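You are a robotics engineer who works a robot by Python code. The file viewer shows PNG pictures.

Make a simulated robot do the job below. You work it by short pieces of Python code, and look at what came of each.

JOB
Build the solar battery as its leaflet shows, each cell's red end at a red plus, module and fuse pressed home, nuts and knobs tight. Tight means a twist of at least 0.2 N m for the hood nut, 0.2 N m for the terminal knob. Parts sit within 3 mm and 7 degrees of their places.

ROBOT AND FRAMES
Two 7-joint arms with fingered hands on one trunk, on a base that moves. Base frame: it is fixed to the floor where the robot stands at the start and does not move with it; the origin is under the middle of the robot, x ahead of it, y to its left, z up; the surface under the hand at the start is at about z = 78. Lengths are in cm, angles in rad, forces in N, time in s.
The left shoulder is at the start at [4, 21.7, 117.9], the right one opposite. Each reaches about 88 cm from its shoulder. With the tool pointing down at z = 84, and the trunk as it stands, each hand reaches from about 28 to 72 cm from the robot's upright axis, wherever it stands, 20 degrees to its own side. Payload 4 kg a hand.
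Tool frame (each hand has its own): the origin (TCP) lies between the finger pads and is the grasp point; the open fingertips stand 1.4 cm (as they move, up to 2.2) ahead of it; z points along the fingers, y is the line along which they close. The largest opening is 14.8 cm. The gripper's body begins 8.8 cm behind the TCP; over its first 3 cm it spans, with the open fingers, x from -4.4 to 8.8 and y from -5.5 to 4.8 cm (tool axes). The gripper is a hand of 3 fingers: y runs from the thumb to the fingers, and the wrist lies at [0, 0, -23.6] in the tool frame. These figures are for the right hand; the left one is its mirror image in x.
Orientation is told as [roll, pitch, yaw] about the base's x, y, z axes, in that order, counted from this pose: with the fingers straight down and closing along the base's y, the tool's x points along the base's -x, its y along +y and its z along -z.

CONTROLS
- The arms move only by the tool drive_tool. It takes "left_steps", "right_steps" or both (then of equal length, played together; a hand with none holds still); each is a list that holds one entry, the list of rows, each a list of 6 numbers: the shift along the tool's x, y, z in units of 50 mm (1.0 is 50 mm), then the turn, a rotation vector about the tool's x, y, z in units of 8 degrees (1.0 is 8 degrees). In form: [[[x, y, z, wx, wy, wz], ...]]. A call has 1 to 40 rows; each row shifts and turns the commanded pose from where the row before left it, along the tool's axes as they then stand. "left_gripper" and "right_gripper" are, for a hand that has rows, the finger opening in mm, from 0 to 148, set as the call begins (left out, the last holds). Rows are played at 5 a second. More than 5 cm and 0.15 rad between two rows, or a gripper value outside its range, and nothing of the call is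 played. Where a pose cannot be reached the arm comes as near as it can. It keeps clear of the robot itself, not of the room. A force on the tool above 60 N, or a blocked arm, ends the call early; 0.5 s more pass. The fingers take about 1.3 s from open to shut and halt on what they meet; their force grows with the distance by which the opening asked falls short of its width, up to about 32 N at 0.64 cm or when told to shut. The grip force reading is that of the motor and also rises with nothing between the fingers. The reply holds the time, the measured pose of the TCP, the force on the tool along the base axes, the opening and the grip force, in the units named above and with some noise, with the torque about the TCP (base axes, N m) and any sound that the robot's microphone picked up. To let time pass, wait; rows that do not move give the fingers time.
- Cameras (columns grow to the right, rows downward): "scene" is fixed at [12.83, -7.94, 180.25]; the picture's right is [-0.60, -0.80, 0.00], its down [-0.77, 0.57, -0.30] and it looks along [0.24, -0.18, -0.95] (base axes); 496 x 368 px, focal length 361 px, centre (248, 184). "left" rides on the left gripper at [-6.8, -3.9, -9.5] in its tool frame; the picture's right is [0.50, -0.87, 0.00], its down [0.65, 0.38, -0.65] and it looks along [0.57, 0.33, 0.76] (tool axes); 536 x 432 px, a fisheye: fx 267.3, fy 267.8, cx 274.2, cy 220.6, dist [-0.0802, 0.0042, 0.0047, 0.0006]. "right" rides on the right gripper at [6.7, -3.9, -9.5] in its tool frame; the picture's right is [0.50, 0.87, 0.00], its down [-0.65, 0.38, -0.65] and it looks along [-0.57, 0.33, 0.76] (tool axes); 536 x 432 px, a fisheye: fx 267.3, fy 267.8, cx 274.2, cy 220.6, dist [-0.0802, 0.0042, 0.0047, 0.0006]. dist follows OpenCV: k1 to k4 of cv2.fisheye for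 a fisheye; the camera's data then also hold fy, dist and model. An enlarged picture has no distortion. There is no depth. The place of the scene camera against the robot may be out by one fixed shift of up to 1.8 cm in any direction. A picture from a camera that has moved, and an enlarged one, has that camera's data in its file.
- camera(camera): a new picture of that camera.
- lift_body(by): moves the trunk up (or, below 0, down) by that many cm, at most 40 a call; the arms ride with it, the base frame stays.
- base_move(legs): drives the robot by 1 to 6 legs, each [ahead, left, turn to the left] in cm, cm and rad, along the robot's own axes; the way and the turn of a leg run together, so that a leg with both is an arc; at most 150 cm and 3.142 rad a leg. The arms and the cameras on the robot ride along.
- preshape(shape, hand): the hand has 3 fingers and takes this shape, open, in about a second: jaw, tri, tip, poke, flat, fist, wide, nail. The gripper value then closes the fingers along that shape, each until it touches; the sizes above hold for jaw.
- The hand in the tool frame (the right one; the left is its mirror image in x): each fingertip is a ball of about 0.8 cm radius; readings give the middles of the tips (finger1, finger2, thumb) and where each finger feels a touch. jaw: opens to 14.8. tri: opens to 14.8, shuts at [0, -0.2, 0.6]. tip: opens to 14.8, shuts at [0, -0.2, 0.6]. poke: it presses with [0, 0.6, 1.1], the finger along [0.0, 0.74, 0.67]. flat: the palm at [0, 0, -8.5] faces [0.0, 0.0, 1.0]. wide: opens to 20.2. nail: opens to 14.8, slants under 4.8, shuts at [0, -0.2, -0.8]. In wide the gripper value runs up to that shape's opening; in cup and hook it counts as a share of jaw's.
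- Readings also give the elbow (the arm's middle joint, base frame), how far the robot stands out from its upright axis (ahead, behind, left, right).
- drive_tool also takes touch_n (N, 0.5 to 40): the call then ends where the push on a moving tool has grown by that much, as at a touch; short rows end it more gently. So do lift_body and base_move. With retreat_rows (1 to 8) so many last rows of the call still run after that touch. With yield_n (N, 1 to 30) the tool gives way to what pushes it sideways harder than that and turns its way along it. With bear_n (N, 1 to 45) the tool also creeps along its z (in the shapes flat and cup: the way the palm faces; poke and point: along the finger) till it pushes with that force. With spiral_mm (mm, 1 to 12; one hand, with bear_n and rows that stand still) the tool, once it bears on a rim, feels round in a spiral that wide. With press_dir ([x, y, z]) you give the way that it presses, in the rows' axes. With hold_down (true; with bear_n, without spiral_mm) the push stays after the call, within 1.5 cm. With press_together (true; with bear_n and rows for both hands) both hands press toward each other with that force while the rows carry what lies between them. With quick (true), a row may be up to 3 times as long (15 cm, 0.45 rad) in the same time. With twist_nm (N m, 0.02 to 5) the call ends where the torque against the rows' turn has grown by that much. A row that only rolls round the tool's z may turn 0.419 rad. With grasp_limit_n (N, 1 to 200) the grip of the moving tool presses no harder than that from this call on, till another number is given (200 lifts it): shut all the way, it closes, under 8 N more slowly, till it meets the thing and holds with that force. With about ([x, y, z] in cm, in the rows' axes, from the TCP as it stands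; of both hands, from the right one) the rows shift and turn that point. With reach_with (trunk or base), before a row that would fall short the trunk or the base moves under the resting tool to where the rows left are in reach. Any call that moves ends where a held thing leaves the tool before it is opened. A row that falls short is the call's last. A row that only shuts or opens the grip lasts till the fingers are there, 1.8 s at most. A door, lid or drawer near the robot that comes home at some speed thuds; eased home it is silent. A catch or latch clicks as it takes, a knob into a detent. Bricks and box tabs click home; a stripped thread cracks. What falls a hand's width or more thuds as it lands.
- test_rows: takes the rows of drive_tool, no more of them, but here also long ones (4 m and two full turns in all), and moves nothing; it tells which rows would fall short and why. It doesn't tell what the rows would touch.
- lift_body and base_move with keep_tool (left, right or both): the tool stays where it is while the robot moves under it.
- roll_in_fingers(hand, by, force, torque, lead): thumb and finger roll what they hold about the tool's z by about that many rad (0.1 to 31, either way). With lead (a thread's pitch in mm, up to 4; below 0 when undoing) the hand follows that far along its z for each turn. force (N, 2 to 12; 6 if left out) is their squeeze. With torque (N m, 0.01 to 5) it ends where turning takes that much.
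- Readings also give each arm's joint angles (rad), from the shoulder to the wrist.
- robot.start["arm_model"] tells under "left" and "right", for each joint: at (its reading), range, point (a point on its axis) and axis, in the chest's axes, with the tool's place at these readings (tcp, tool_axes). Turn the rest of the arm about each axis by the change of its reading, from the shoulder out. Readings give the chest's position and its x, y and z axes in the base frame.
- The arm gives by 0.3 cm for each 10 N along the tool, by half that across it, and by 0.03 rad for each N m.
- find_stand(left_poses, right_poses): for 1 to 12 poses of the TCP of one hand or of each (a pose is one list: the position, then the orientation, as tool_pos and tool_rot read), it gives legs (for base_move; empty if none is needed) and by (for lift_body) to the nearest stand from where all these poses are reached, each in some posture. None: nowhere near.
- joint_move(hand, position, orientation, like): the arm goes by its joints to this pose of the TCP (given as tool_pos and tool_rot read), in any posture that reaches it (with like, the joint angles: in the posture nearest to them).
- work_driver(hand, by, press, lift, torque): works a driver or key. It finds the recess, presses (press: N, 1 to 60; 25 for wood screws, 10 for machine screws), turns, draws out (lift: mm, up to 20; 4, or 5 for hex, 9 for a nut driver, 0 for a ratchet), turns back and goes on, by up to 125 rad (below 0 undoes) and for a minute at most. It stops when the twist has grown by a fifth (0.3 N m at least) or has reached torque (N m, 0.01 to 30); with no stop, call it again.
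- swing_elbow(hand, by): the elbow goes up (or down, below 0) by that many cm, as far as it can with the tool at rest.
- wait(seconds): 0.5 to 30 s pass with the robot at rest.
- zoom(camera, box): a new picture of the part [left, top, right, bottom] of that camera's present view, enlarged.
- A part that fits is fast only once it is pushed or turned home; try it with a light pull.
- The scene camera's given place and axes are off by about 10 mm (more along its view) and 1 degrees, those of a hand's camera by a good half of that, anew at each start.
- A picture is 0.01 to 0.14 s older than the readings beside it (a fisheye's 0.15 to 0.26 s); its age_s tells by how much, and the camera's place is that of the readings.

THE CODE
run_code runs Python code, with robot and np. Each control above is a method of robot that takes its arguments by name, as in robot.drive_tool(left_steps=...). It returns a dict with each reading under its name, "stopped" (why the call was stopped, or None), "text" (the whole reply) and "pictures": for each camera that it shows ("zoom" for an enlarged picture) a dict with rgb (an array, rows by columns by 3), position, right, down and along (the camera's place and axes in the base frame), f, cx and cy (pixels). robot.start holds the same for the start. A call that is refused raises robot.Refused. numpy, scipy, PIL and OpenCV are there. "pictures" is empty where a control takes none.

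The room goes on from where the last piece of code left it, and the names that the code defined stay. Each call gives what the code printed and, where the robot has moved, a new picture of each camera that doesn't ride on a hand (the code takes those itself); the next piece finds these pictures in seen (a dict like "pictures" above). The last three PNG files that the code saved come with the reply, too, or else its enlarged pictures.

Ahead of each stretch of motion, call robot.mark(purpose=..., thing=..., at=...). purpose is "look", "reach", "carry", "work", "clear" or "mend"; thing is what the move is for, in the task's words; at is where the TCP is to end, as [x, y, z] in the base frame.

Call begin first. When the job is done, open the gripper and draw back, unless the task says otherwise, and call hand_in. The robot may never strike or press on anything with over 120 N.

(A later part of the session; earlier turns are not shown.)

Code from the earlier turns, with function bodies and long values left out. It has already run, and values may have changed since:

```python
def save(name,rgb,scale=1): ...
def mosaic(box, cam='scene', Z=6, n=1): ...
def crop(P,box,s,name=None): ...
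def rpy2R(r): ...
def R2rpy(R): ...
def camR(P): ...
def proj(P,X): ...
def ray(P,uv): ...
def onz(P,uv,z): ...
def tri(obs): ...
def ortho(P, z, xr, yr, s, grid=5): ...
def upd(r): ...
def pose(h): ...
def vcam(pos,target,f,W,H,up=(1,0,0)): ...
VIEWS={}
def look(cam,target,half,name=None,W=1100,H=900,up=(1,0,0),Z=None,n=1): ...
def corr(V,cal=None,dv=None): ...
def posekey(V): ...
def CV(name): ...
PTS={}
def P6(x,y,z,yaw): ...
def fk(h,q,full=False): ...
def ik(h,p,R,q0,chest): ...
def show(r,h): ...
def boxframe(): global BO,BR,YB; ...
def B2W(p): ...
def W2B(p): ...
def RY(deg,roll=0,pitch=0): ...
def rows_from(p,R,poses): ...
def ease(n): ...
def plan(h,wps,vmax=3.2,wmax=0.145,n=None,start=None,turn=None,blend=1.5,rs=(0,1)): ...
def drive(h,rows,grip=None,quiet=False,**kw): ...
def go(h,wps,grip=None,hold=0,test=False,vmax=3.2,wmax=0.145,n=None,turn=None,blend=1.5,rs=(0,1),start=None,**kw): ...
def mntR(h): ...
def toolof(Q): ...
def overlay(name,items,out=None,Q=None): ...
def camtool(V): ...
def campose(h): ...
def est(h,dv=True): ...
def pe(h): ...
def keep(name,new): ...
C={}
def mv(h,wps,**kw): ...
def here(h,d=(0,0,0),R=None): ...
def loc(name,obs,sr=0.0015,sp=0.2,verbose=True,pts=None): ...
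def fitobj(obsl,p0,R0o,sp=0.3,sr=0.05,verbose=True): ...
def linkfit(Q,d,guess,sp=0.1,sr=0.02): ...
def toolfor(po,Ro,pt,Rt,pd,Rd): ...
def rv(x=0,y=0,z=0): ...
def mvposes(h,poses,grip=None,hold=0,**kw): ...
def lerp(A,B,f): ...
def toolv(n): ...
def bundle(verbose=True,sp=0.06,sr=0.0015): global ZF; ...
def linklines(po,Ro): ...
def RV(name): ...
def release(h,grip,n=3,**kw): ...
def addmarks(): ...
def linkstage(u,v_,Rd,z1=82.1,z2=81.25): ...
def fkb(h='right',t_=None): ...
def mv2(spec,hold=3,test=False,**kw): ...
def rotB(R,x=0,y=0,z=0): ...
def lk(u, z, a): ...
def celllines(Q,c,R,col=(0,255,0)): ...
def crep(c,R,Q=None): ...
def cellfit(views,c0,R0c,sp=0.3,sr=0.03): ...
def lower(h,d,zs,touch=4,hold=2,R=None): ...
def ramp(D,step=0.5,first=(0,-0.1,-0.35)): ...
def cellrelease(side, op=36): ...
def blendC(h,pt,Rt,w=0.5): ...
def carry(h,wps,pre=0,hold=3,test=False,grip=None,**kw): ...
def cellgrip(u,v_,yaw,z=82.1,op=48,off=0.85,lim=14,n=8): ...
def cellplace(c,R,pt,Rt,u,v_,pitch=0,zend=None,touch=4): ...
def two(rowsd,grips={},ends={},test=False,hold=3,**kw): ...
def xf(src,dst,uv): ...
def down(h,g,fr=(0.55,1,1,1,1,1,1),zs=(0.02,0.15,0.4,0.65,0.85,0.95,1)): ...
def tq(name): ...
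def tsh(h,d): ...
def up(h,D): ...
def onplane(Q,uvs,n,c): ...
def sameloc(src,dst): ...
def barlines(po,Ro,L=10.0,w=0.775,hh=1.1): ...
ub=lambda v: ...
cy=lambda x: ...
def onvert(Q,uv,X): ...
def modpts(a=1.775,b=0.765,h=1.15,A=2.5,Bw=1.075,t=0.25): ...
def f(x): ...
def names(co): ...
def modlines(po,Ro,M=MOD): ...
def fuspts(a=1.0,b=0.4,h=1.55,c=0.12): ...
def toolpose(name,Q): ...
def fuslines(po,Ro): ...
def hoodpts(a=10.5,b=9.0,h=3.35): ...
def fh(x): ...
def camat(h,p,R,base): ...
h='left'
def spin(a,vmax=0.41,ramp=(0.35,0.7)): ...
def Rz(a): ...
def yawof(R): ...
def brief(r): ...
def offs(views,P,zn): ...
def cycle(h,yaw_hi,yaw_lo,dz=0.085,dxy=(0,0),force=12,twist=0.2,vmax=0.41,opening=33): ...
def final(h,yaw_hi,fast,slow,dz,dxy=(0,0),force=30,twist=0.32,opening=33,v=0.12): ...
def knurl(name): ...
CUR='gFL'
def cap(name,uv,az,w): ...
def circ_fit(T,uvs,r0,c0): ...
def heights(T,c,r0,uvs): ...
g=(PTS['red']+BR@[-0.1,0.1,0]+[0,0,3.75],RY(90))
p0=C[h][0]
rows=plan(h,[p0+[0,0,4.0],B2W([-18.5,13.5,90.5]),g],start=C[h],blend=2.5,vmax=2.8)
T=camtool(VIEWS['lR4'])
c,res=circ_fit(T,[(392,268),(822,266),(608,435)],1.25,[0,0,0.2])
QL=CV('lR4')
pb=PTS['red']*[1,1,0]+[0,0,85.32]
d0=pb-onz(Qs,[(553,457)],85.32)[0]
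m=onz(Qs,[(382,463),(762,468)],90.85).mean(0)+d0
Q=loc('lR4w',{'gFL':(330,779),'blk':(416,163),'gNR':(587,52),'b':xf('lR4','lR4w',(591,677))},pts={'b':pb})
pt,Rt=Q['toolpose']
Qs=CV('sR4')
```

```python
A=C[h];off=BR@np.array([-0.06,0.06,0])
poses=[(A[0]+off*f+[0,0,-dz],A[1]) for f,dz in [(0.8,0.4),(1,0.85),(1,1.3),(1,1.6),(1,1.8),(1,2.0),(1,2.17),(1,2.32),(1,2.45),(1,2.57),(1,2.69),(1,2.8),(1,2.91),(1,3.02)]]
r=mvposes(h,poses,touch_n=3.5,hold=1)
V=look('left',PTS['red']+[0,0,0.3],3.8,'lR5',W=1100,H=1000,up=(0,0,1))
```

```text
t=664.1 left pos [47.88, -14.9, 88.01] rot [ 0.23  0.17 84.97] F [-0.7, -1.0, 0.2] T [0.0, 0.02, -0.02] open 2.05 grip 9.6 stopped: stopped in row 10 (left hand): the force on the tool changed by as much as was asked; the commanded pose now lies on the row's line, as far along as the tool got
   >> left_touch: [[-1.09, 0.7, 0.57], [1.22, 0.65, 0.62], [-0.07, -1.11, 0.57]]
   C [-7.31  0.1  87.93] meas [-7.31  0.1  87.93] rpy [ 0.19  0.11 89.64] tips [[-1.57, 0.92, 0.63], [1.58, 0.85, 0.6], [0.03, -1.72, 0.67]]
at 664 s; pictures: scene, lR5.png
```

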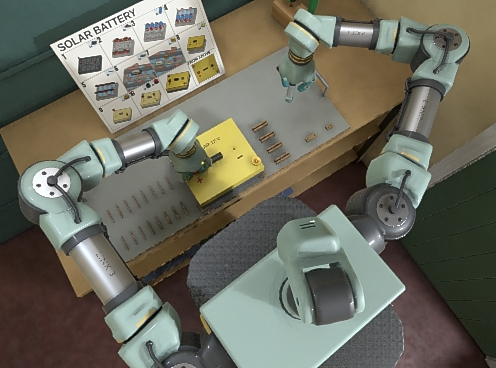

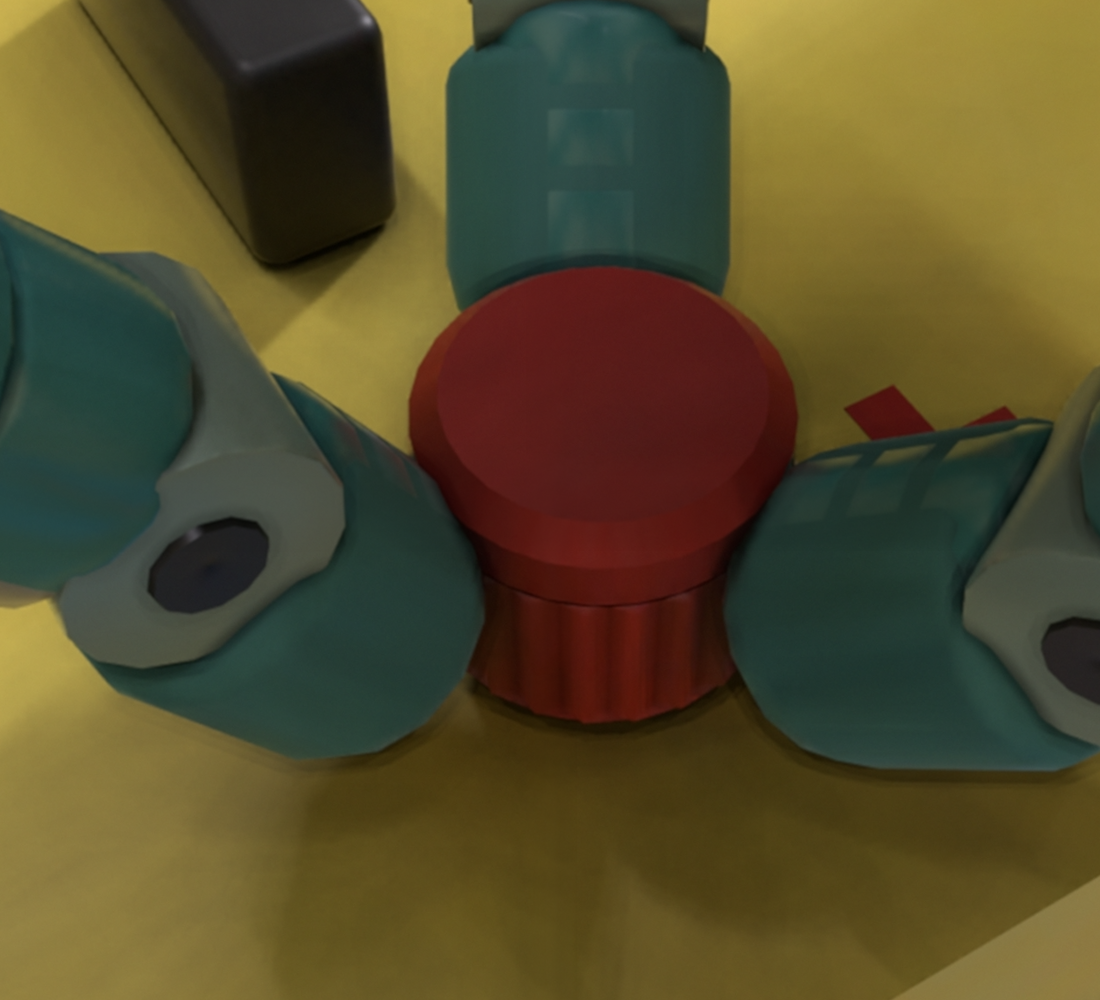

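```python
A=C[h]
poses=[(A[0]+[-0.02,0,-dz],A[1]) for dz in np.arange(1,8)*0.1]
r=mvposes(h,poses,touch_n=3.5,hold=1)
V=look('left',PTS['red']+[0,0,0.3],3.8,'lR6',W=1100,H=1000,up=(0,0,1))
V=look('scene',PTS['red']+[0,0,0],5,'sR6',W=1000,H=900,up=tuple(BR@[0,1,0]))
```

```text
t=665.9 left pos [47.98, -14.91, 87.53] rot [ 0.17  0.11 84.74] F [0.4, -3.1, -0.5] T [-0.02, 0.01, -0.02] open 2.18 grip 10.2 stopped: stopped in row 6 (left hand): the force on the tool changed by as much as was asked; the commanded pose now lies on the row's line, as far along as the tool got
   >> left_touch: [[-1.09, 0.6, 0.63], [1.2, 0.67, 0.66], [-0.15, -1.2, 0.54]]
   C [-7.35  0.15 87.52] meas [-7.35  0.15 87.52] rpy [ 0.15  0.14 89.51] tips [[-1.57, 0.92, 0.63], [1.58, 0.85, 0.6], [0.05, -1.74, 0.54]]
at 666 s; pictures: scene, lR6.png, sR6.png
```

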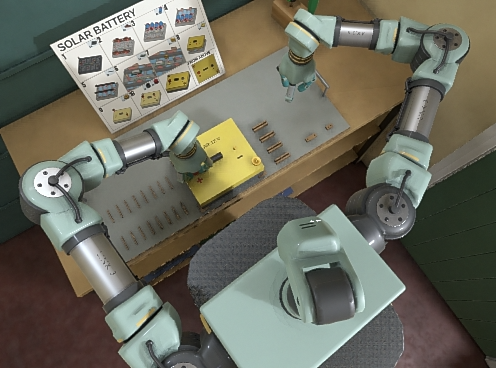

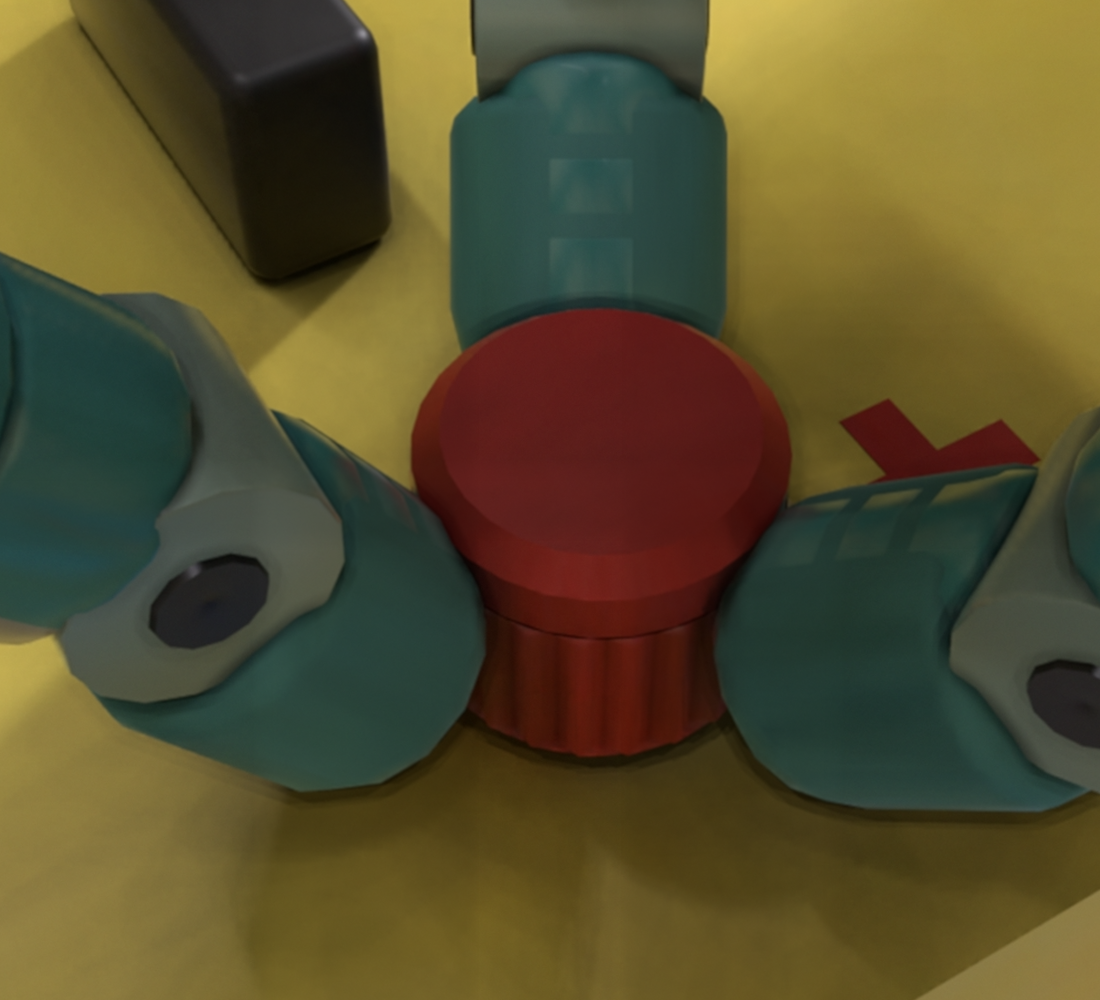

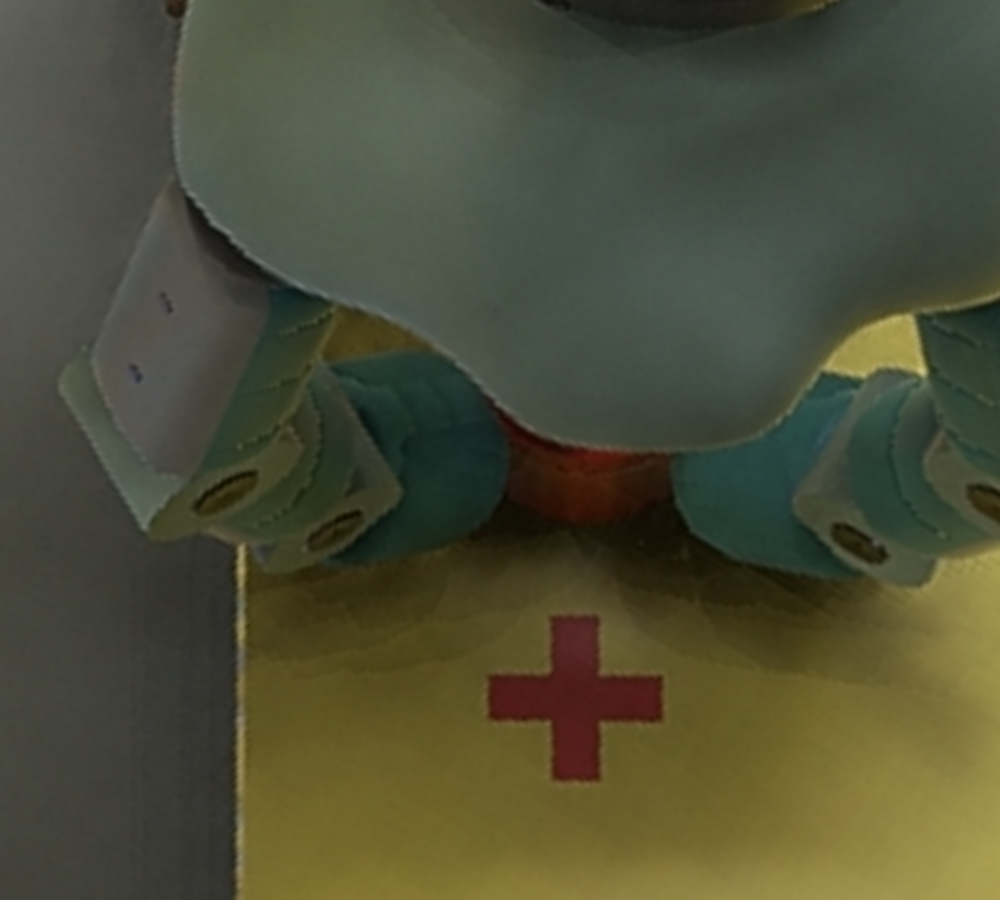

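```python
robot.mark(purpose='work',thing='red terminal knob',at=(C[h][0]-[0,0,0.3]).tolist())
g=(C[h][0]+[0,-0.05,0],RY(yawof(C[h][1])))
a=np.radians(180);rows=rows_from(*C[h],[g])+spin(a)
r=two({h:rows},ends={h:(g[0],g[1]@Rz(a))},hold=0,bear_n=2.5,twist_nm=0.18)
brief(r)
V=look('left',PTS['red']+[0,0,0.3],3.8,'lR7',W=1100,H=1000,up=(0,0,1))
```

```text
t=669.2 left pos [47.99, -14.74, 87.43] rot [ -0.11  -0.11 -95.23] F [-2.4, -1.7, 2.9] T [-0.02, 0.04, 0.01] open 2.21 grip 9.5 stopped: None
   C [-7.3   0.16 87.52] meas [-7.26  0.16 87.35] rpy [ -0.11  -0.11 -90.43] tips [[-1.61, 0.81, 0.46], [1.65, 0.81, 0.67], [-0.05, -1.79, 0.49]] q [1.854, 0.058, -2.161, 1.763, -1.669, 1.134, -1.99]
   >> left_touch: [[-1.18, 0.6, 0.46], [1.11, 0.52, 0.57], [0.04, -1.29, 0.54]]
time_s: 669.2
left_tool_pos: [47.99, -14.74, 87.43]
left_tool_rot: [-0.002, -0.002, -1.662]
left_force: [-2.4, -1.7, 2.9]
left_wrist_torque: [-0.02, 0.04, 0.01]
left_opening: 2.21
left_finger_force: 9.5
left_fingertips: [[-1.61, 0.81, 0.46], [1.65, 0.81, 0.67], [-0.05, -1.79, 0.49]]
left_touch: [[-1.18, 0.6, 0.46], [1.11, 0.52, 0.57], [0.04, -1.29, 0.54]]
left_joint angles: [1.854, 0.058, -2.161, 1.763, -1.669, 1.134, -1.99]
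left joints allow a turn about the tool's z of: [0.873, -5.585]
at 669 s; pictures: scene, lR7.png
```

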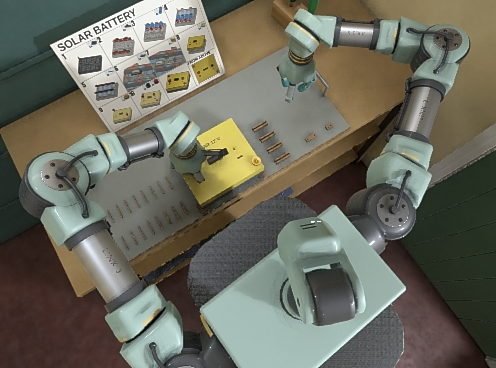

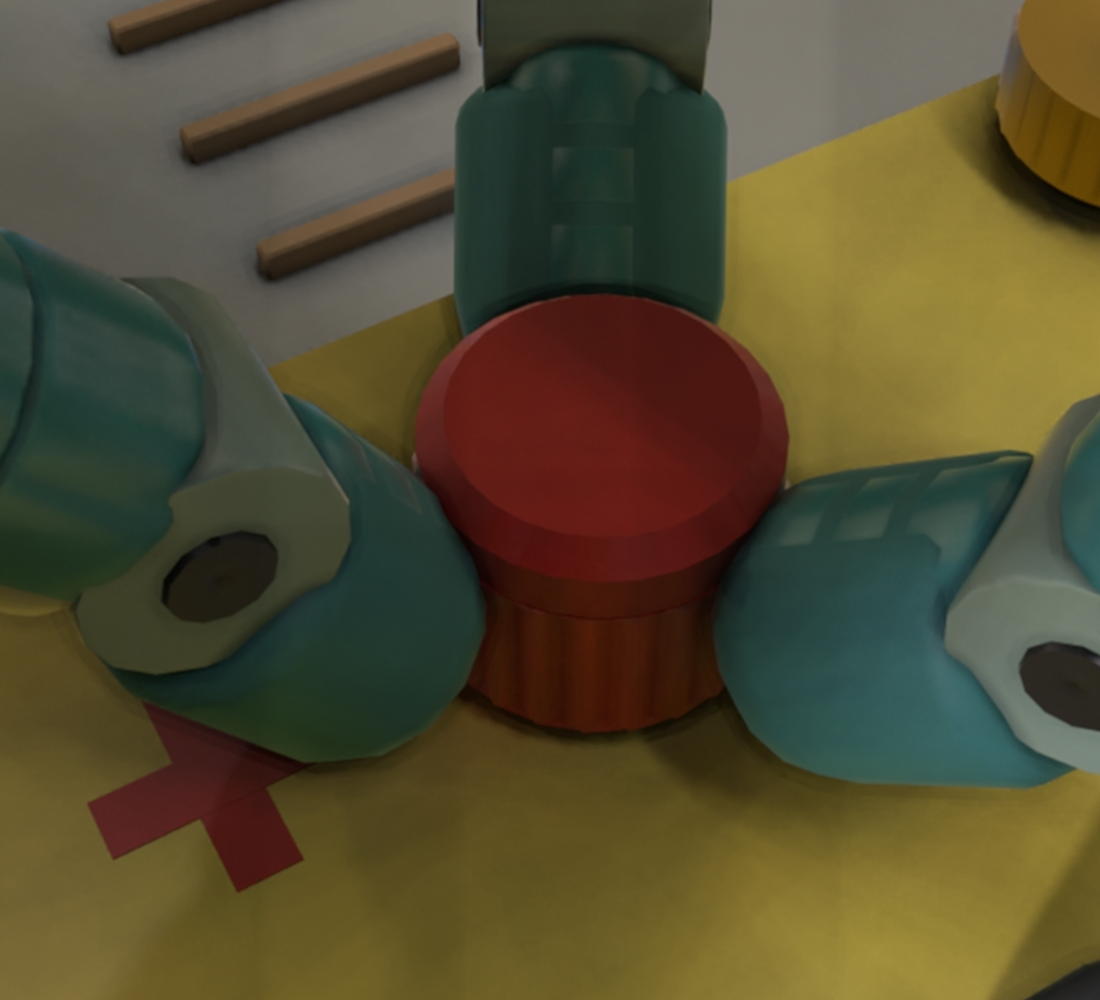

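```python
def knobz(name):
    V=look('left',PTS[CUR]+[0,0,0.3],3.8,name,W=1100,H=1000,up=(0,0,1));return V
CUR='red'
C[h]=(np.r_[C[h][0][:2],87.3],C[h][1])
for i in range(3):
    r=cycle(h,90,-90,dz=0.03,dxy=(-0.03,-0.02) if i==0 else (0,0),force=16,twist=0.15)
    if r['stopped']: break
knobz('lR8')
```

```text
t=672.8 left pos [47.89, -14.87, 87.38] rot [-0.06  0.11 85.77] F [0.1, 1.3, 0.6] T [0.0, 0.03, -0.02] open 3.29 grip 0.1 stopped: None
   C [-7.28  0.13 87.27] meas [-7.29  0.15 87.29] rpy [-0.15  0.22 90.43] tips [[-2.16, 1.15, 0.58], [2.1, 1.25, 0.61], [-0.02, -2.47, 0.66]] q [1.744, 0.117, -2.018, 1.765, -1.848, 1.318, 1.14]
t=676.7 left pos [47.88, -14.85, 87.16] rot [ -0.11  -0.23 -94.82] F [-2.7, -2.8, 1.0] T [-0.02, 0.03, 0.05] open 2.17 grip 16.0 stopped: None
   C [-7.28  0.13 87.27] meas [-7.27  0.05 87.14] rpy [ -0.13  -0.21 -90.06] tips [[-1.53, 0.79, 0.45], [1.43, 0.94, 0.47], [0.02, -1.66, 0.4]] q [1.841, 0.063, -2.154, 1.765, -1.686, 1.14, -1.977]
   >> left_touch: [[-1.08, 0.58, 0.5], [1.16, 0.54, 0.52], [0.01, -1.18, 0.56]]
t=681.1 left pos [47.94, -15.01, 87.36] rot [ 0.23 -0.06 85.26] F [0.6, -0.4, 0.6] T [0.01, 0.02, -0.01] open 3.33 grip 0.0 stopped: None
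   C [-7.28  0.13 87.24] meas [-7.12  0.13 87.27] rpy [ 0.17 -0.03 90.07] tips [[-2.1, 1.3, 0.56], [2.12, 1.2, 0.58], [0.06, -2.44, 0.56]] q [1.726, 0.12, -1.997, 1.756, -1.866, 1.349, 1.119]
t=684.5 left pos [47.95, -14.84, 87.23] rot [ -0.06   0.23 -94.37] F [-2.0, 1.3, 0.1] T [-0.02, -0.02, 0.05] open 2.29 grip 11.9 stopped: None
   C [-7.28  0.13 87.24] meas [-7.34  0.09 87.14] rpy [ -0.11   0.19 -89.69] tips [[-1.57, 0.91, 0.55], [1.46, 0.82, 0.6], [0.0, -1.8, 0.52]] q [1.838, 0.058, -2.15, 1.758, -1.693, 1.155, -1.976]
   >> left_touch: [[-1.13, 0.61, 0.48], [0.96, 0.53, 0.6], [-0.09, -1.27, 0.55]]
t=688.2 left pos [47.9, -14.74, 87.33] rot [ 0.11 -0.11 85.43] F [0.6, 0.2, 0.0] T [0.02, 0.0, 0.01] open 3.26 grip 0.0 stopped: None
   C [-7.28  0.13 87.21] meas [-7.23  0.1  87.32] rpy [ 0.13 -0.11 90.16] tips [[-2.09, 1.24, 0.6], [2.09, 1.2, 0.64], [0.03, -2.36, 0.69]] q [1.723, 0.122, -1.99, 1.756, -1.874, 1.361, 1.115]
t=691.9 left pos [47.87, -14.95, 87.2] rot [ -0.29  -0.06 -94.54] F [-2.8, -2.2, -0.4] T [0.0, -0.01, 0.02] open 2.15 grip 15.5 stopped: None
   C [-7.28  0.13 87.21] meas [-7.22  0.02 87.29] rpy [ -0.18  -0.13 -89.73] tips [[-1.61, 0.77, 0.48], [1.59, 0.92, 0.48], [0.02, -1.72, 0.55]] q [1.834, 0.065, -2.143, 1.761, -1.696, 1.155, -1.977]
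   >> left_touch: [[-1.04, 0.47, 0.48], [1.11, 0.61, 0.61], [0.03, -1.16, 0.55]]
at 692 s; pictures: scene, lR8.png
```

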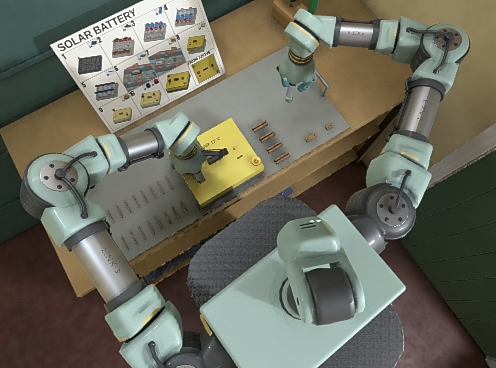

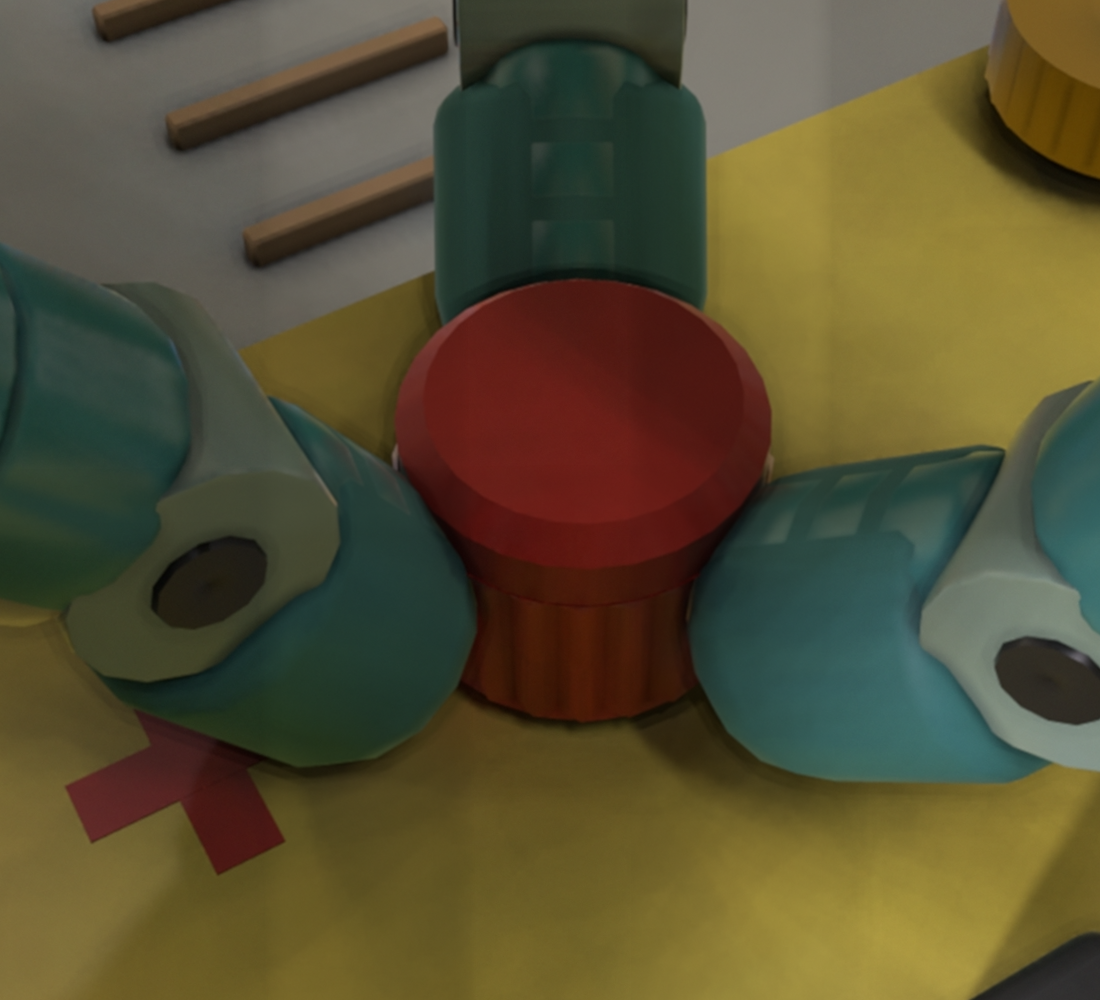

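```python
Qs=CV('sb10');d0=np.mean([PTS[k]-onz(Qs,[uv],PTS[k][2])[0] for k,uv in {'gFL':(234,143),'red':(307,392),'blk':(821,411),'gNR':(944,669)}.items()],0)
PL={k:onz(Qs,[uv],85.32)[0]+d0 for k,uv in {'bl':(289,551),'br':(307,552),'rt':(334,511),'rb':(333,529),'lt':(264,509),'lb':(263,526)}.items()}
print({k:np.round(W2B(v),2).tolist() for k,v in PL.items()})
def axisz(Q,uv,P,r=0):
    o=Q['position'];d=ray(Q,uv)[0];return o[2]+d[2]/np.linalg.norm(d[:2])*(np.linalg.norm(P[:2]-o[:2])-r)
for nm,obs,top,bot in [('lR7',{'bl':(88,804),'br':(114,858),'rb':(238,892),'rt':(303,858)},(602,412),(600,731)),('lR8',{'bl':(66,786),'br':(92,842),'rb':(219,874),'rt':(285,841)},(584,397),(582,720))]:
    Q=loc(nm,obs,pts=PL,sp=0.12)
    T=camtool(VIEWS[nm]);print(nm,'top',axisz(Q,top,PTS['red']),'bottom',axisz(Q,bot,PTS['red'],1.29))
for nm,rim in [('lR6',[(411,458),(791,456),(601,598)]),('lR7',[(415,440),(789,438),(602,581)]),('lR8',[(396,424),(772,422),(584,568)])]:
    T=camtool(VIEWS[nm]);c,res=circ_fit(T,rim,1.25,[0,0,0.2]);print(nm,c,W2B(toolpose(nm,CV(nm))[0]))
```

```text
{'bl': [-7.47, -3.88, 85.32], 'br': [-7.02, -3.89, 85.32], 'rt': [-6.34, -2.77, 85.32], 'rb': [-6.36, -3.25, 85.32], 'lt': [-8.13, -2.78, 85.32], 'lb': [-8.14, -3.23, 85.32]}
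loc lR7 d [0.081 0.017 0.017] [ 0.003 -0.007 -0.007] res {'bl': [1.6, 0.2], 'br': [-1.7, -1.1], 'rb': [-0.7, -1.5], 'rt': [1.1, 2.1]} 
  tool box [-7.23  0.23 87.33] rpy [ -0.09  -0.1  -90.39]
lR7 top 87.55349225954605 bottom 85.6753053135143
loc lR8 d [ 0.148 -0.127 -0.109] [-0.019 -0.012 -0.011] res {'bl': [2.8, 2.1], 'br': [-0.2, -1.6], 'rb': [-1.3, -1.1], 'rt': [-0.2, 1.0]} 
  tool box [-7.12  0.15 87.22] rpy [ -0.06  -0.22 -89.67]
lR8 top 87.47289690474294 bottom 85.54535141496947
lR6 [ 0.118 -0.027  0.179] [-7.399  0.138 87.518]
lR7 [ 0.02  -0.148  0.079] [-7.204  0.15  87.312]
lR8 [ 0.059 -0.081 -0.005] [-7.239 -0.012 87.332]
at 692 s; pictures: none, as the robot has not moved
```

```python
for i in range(4):
    r=cycle(h,90,-90,dz=0.07,dxy=(-0.02,-0.02) if i==0 else (0,0),force=16,twist=0.15)
    if r['stopped']: break
print(i,yawof(C[h][1]))
knobz('lR9')
```

```text
t=695.7 left pos [47.92, -14.94, 87.37] rot [ 0.   -0.17 85.37] F [0.3, 0.7, 0.9] T [0.0, 0.01, 0.0] open 3.3 grip 0.1 stopped: None
   C [-7.26  0.11 87.14] meas [-7.17  0.09 87.32] rpy [ 0.1  -0.14 90.13] tips [[-2.11, 1.19, 0.6], [2.14, 1.19, 0.62], [0.0, -2.46, 0.65]] q [1.728, 0.119, -1.995, 1.756, -1.866, 1.354, 1.117]
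t=699.1 left pos [47.79, -14.89, 87.23] rot [ -0.29  -0.06 -94.31] F [-3.0, 0.1, 0.9] T [-0.03, 0.01, 0.02] open 2.14 grip 16.2 stopped: None
   C [-7.26  0.11 87.14] meas [-7.33 -0.09 87.13] rpy [ -0.29  -0.05 -89.6 ] tips [[-1.66, 0.82, 0.61], [1.43, 0.86, 0.46], [-0.08, -1.76, 0.49]] q [1.836, 0.063, -2.147, 1.759, -1.689, 1.157, -1.979]
   >> left_touch: [[-1.19, 0.57, 0.67], [1.05, 0.6, 0.51], [0.03, -1.25, 0.49]]
t=702.8 left pos [47.92, -14.9, 87.17] rot [ 0.11 -0.06 85.43] F [-0.2, 0.5, 0.7] T [-0.02, -0.03, -0.01] open 3.31 grip 0.1 stopped: None
   C [-7.26  0.11 87.07] meas [-7.21  0.11 87.1 ] rpy [ 0.14 -0.13 90.22] tips [[-2.07, 1.09, 0.67], [2.11, 1.2, 0.68], [0.1, -2.34, 0.56]] q [1.724, 0.12, -1.995, 1.758, -1.871, 1.354, 1.121]
t=706.2 left pos [47.83, -14.85, 87.03] rot [  0.06   0.11 -94.54] F [-3.2, -2.2, 0.7] T [-0.01, -0.04, 0.04] open 1.98 grip 15.9 stopped: None
   C [-7.26  0.11 87.07] meas [-7.24  0.15 87.02] rpy [  0.03   0.14 -89.8 ] tips [[-1.57, 0.78, 0.58], [1.46, 0.93, 0.61], [-0.02, -1.78, 0.55]] q [1.843, 0.056, -2.155, 1.761, -1.686, 1.145, -1.974]
   >> left_touch: [[-1.16, 0.6, 0.53], [1.1, 0.53, 0.58], [-0.08, -1.32, 0.6]]
t=709.9 left pos [47.94, -14.82, 87.02] rot [-0.06 -0.06 85.37] F [-0.6, 0.0, -0.1] T [-0.02, 0.01, -0.01] open 3.42 grip 0.1 stopped: None
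   C [-7.26  0.11 87.  ] meas [-7.27  0.21 86.98] rpy [-0.07 -0.11 90.16] tips [[-2.16, 1.22, 0.54], [2.11, 1.1, 0.59], [-0.04, -2.46, 0.45]] q [1.731, 0.115, -2.009, 1.758, -1.862, 1.337, 1.127]
t=713.7 left pos [47.9, -14.78, 86.93] rot [  0.06   0.06 -94.71] F [-3.3, -0.3, 0.9] T [0.0, 0.04, 0.01] open 2.27 grip 16.0 stopped: None
   C [-7.26  0.11 87.  ] meas [-7.29  0.06 86.87] rpy [  0.01   0.12 -89.95] tips [[-1.56, 0.74, 0.53], [1.54, 0.83, 0.54], [0.05, -1.8, 0.53]] q [1.838, 0.058, -2.157, 1.761, -1.695, 1.143, -1.972]
   >> left_touch: [[-1.23, 0.42, 0.41], [1.16, 0.62, 0.54], [0.06, -1.26, 0.54]]
t=717.4 left pos [47.9, -14.86, 87.04] rot [ 0.   -0.17 85.54] F [1.0, 0.4, -0.1] T [0.0, 0.01, -0.03] open 3.15 grip 0.0 stopped: None
   C [-7.26  0.11 86.93] meas [-7.31  0.06 86.93] rpy [ 0.01 -0.22 90.29] tips [[-2.09, 1.16, 0.62], [2.12, 1.22, 0.59], [-0.03, -2.5, 0.56]] q [1.731, 0.115, -2.014, 1.761, -1.862, 1.332, 1.136]
t=721.0 left pos [47.98, -14.85, 86.84] rot [  0.11   0.23 -94.82] F [-2.8, -1.7, 0.3] T [-0.04, 0.05, 0.0] open 1.93 grip 16.0 stopped: None
   C [-7.26  0.11 86.93] meas [-7.27  0.04 86.89] rpy [ -0.     0.25 -90.04] tips [[-1.49, 0.91, 0.53], [1.52, 0.78, 0.52], [-0.04, -1.78, 0.6]] q [1.838, 0.054, -2.161, 1.759, -1.691, 1.141, -1.974]
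   >> left_touch: [[-1.13, 0.65, 0.61], [1.16, 0.62, 0.61], [-0.01, -1.3, 0.66]]
3 -89.99999999999997
at 721 s; pictures: scene, lR9.png
```

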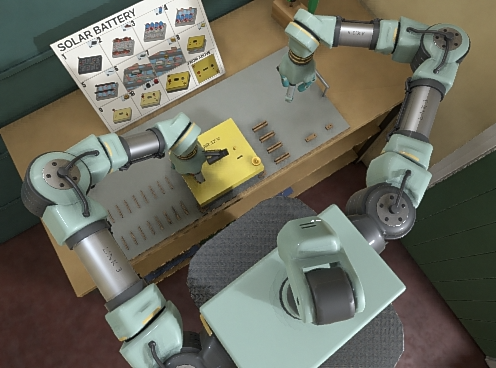

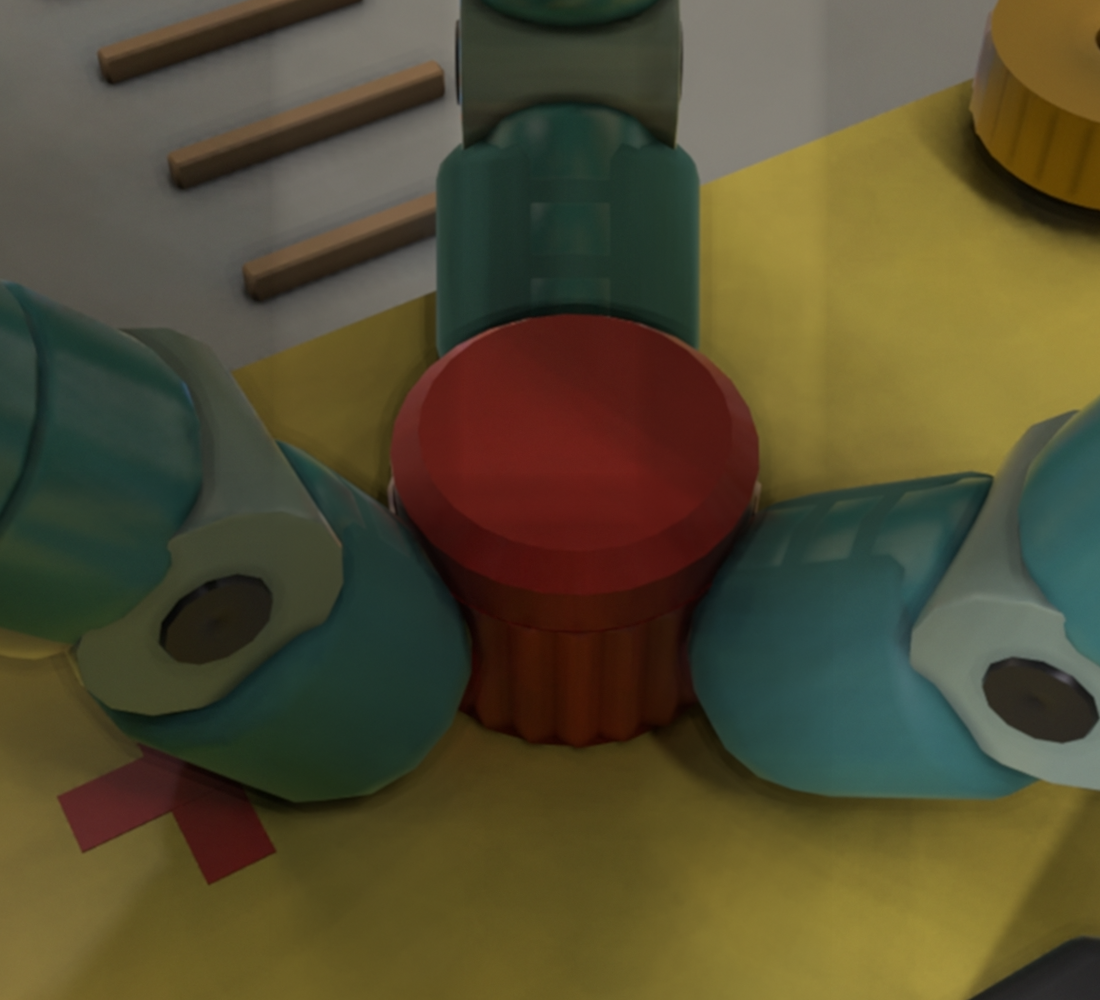

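```python
Q=loc('lR9',{'bl':(58,797),'br':(82,852),'rb':(209,884),'rt':(275,852)},pts=PL,sp=0.12);print('top',axisz(Q,(575,429),PTS['red']),'bottom',axisz(Q,(575,745),PTS['red'],1.29))
r=final(h,90,0,180,-0.1,dxy=(-0.02,0),force=18,twist=0.27,v=0.12)
brief(r);knobz('lR10')
```

```text
loc lR9 d [ 0.217 -0.118 -0.066] [-0.015 -0.015 -0.011] res {'bl': [1.3, 1.7], 'br': [-0.2, -1.1], 'rb': [-0.9, -0.8], 'rt': [0.9, 0.3]} 
  tool box [-7.15  0.21 86.84] rpy [ -0.1    0.26 -90.  ]
top 87.22388950765702 bottom 85.34538578799351
t=724.6 left pos [47.98, -14.97, 87.16] rot [-0.17 -0.11 85.37] F [0.2, 0.7, 0.5] T [0.01, 0.0, 0.02] open 3.39 grip 0.0 stopped: None
   C [-7.25  0.09 87.03] meas [-7.24  0.09 87.2 ] rpy [-0.14 -0.11 90.1 ] tips [[-2.14, 1.19, 0.6], [2.12, 1.23, 0.55], [-0.01, -2.48, 0.55]] q [1.74, 0.113, -2.016, 1.759, -1.852, 1.33, 1.131]
t=726.0 left pos [47.94, -14.95, 87.13] rot [-0.11 -0.17 85.37] F [-1.7, -0.3, 0.2] T [0.01, 0.01, 0.0] open 2.05 grip 13.4 stopped: None
   >> left_mean force: [-0.77, 0.1, 0.0]
   >> left_touch: [[-1.07, 0.61, 0.59], [1.07, 0.53, 0.56], [0.03, -1.2, 0.48]]
   >> right_mean force: [-0.09, -0.21, 0.24]
   C [-7.25  0.09 87.03] meas [-7.26  0.05 87.15] rpy [-0.05 -0.23 90.07] tips [[-1.57, 0.82, 0.58], [1.6, 0.88, 0.63], [-0.03, -1.72, 0.48]]
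t=729.8 left pos [48.04, -14.82, 87.02] rot [ 0.06  0.17 -4.64] F [1.5, -1.6, 0.0] T [0.05, 0.03, 0.29] open 2.05 grip 18.2 stopped: stopped in row 15 (left hand): the torque grew by the amount asked; the commanded pose is now the measured one
   C [-7.25  0.23 87.05] meas [-7.25  0.23 87.05] rpy [0.09 0.07 0.12] tips [[-1.25, 1.11, 0.69], [1.65, 0.74, 0.58], [-0.03, -1.72, 0.48]] q [1.799, 0.082, -2.1, 1.759, -1.754, 1.218, -0.419]
   >> left_touch: [[-0.96, 0.7, 0.61], [1.22, 0.48, 0.63], [0.07, -1.24, 0.49]]
turned 89.88375323738596
time_s: 729.8
left_tool_pos: [48.04, -14.82, 87.02]
left_tool_rot: [0.001, 0.003, -0.081]
left_force: [1.5, -1.6, 0.0]
left_wrist_torque: [0.05, 0.03, 0.29]
left_opening: 2.05
left_finger_force: 18.2
left_fingertips: [[-1.25, 1.11, 0.69], [1.65, 0.74, 0.58], [-0.03, -1.72, 0.48]]
left_touch: [[-0.96, 0.7, 0.61], [1.22, 0.48, 0.63], [0.07, -1.24, 0.49]]
left_joint angles: [1.799, 0.082, -2.1, 1.759, -1.754, 1.218, -0.419]
left joints allow a turn about the tool's z of: [2.443, -4.014]
stopped in row 15 (left hand): the torque grew by the amount asked; the commanded pose is now the measured one
at 730 s; pictures: scene, lR10.png
```

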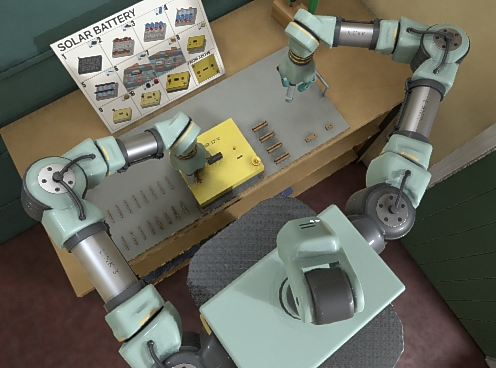

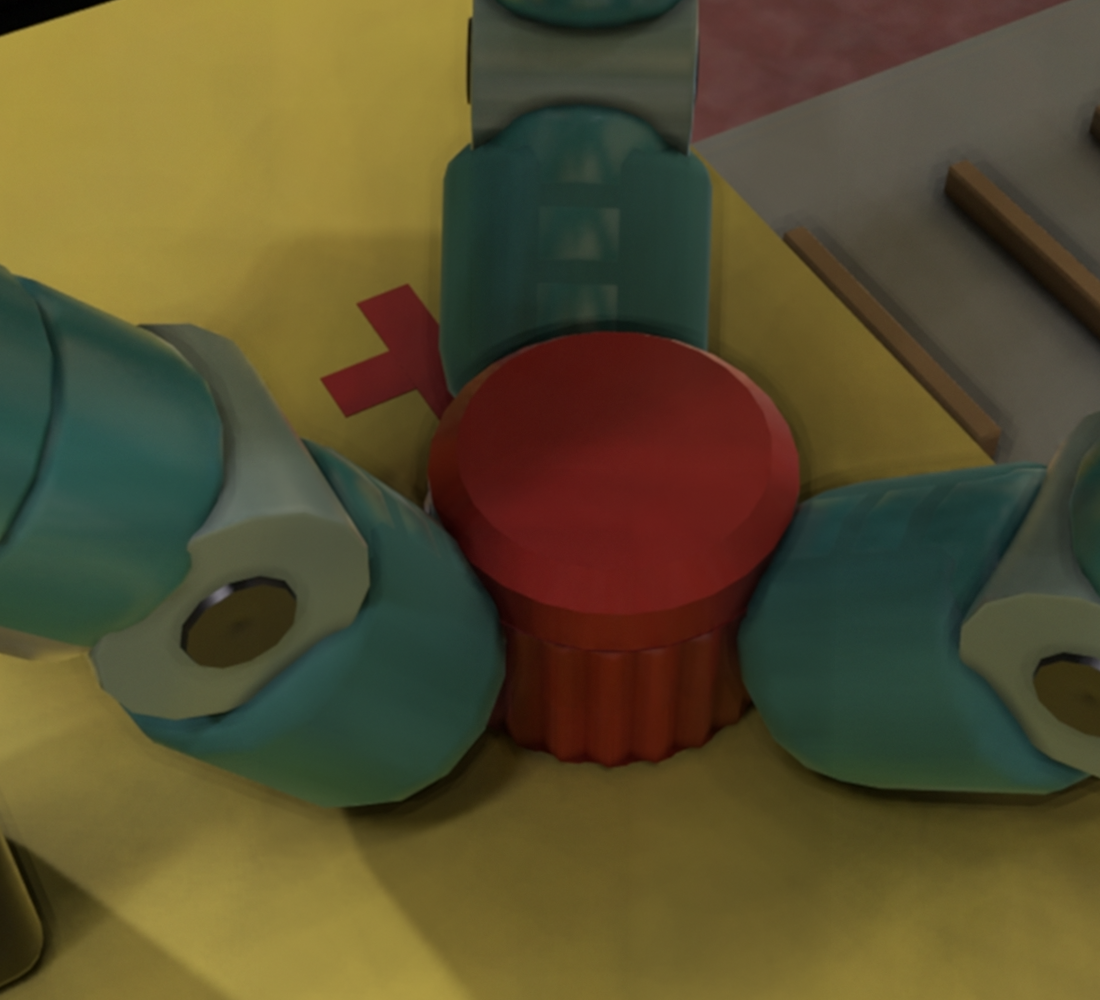

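```python
V=look('scene',B2W([-35,12,82]),11,'sK0',W=1000,H=1000,up=tuple(BR@[0,1,0]))
circ=lambda c,r,z:[B2W([c[0]+r*np.cos(a),c[1]+r*np.sin(a),z]) for a in np.linspace(0,6.29,50)]
overlay('sK0',[('pt',PTS['kblk'],'k'),('line',[B2W([-38.4,2,85.0]),B2W([-38.4,12.5,85.0])]),('line',[B2W([-38.4,11.5,79.05]),B2W([-38.4,11.5,85.0])])]+[('line',[B2W([-34.92+r_*np.cos(np.radians(a)),15.24+r_*np.sin(np.radians(a)),85]) for r_ in (3,6.5)],(255,0,255)) for a in (165,285,45)])
```

```text
at 730 s; pictures: sK0.png
```

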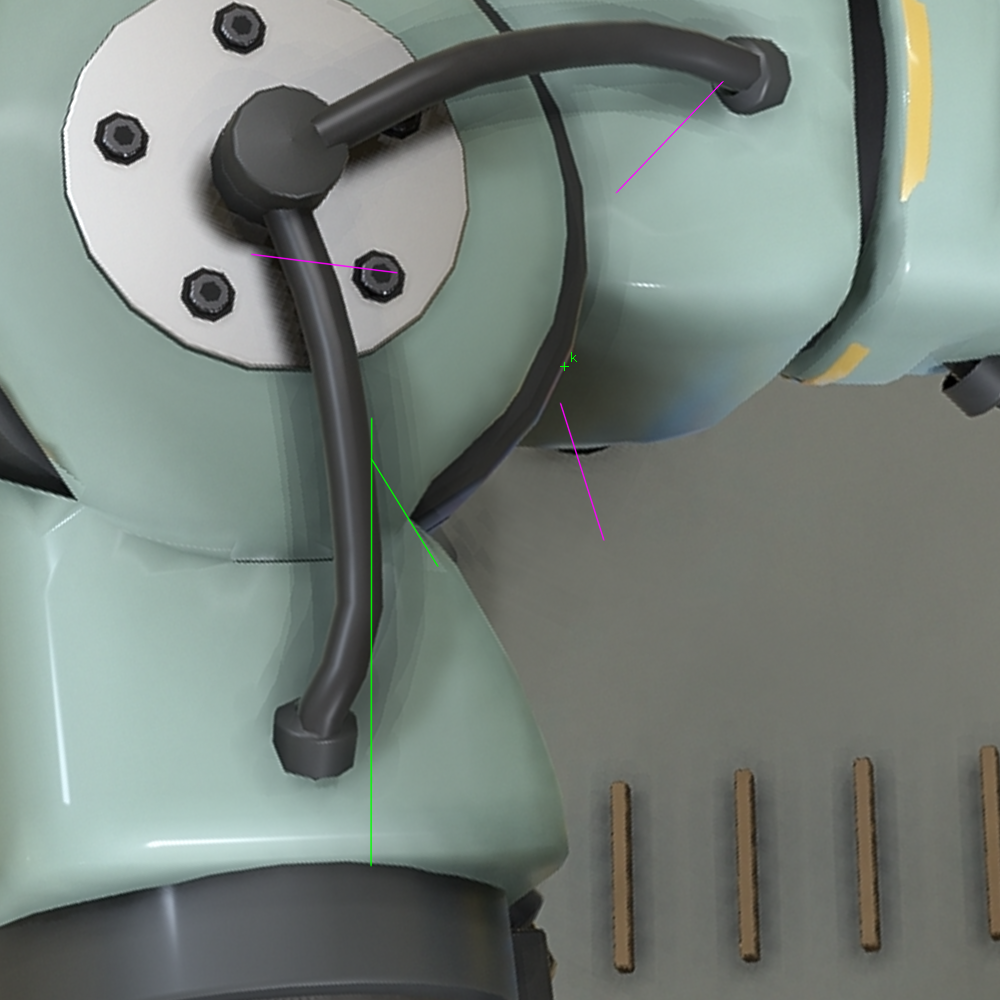

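```python
g=(B2W([-35.1,15.35,87.2]),RY(165))
p0=C[h][0]
rows=[[0]*6]*2+plan(h,[p0+[0,0,3.4],B2W([-13,3,90.4]),B2W([-31,13.3,89.2]),g],start=C[h],turn=np.radians(165-yawof(C[h][1])),rs=(0.06,0.95),blend=2.0)
two({h:rows},test=True)
robot.mark(purpose='reach',thing='black terminal knob',at=B2W([-34.92,15.24,80.8]).tolist())
r=two({h:rows},grips={h:38},ends={h:g},hold=2)
V=look('left',PTS['kblk']-[0,0,0.5],7.5,'lK1',W=1100,H=1000,up=(0,0,1))
im=VIEWS['lK1']['rgb'].astype(float);save('lK1.png',np.clip(im*1.4,0,255).astype(np.uint8))
V=look('scene',PTS['red'],5,'sR11',W=900,H=800,up=tuple(BR@[0,1,0]))
rr=robot.camera(camera='left');save('lraw.png',rr['pictures']['left']['rgb'])
```

```text
30 every row is in reach
left fingertips at the last pose, as now bent (base frame): [[63.8, 11.0, 86.6], [66.7, 10.3, 86.6], [66.0, 13.2, 86.7]]
t=736.5 left pos [65.45, 11.58, 87.28] rot [  0.17   0.17 160.03] F [-0.2, -0.4, 0.1] T [0.0, 0.01, 0.05] open 3.86 grip 0.0 stopped: None
   C [-35.1   15.35  87.2 ] meas [-35.05  15.28  87.19] rpy [  0.16   0.15 164.77] tips [[-2.3, 1.36, 0.58], [2.49, 1.27, 0.57], [0.02, -2.73, 0.5]] q [1.705, 0.492, -2.107, 1.183, -1.662, 1.398, 1.419]
   >> left_mean force: [-0.35, 0.22, -0.48]
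   >> right_mean force: [0.01, 0.06, -0.07]
at 737 s; pictures: scene, lK1.png, sR11.png, lraw.png
```

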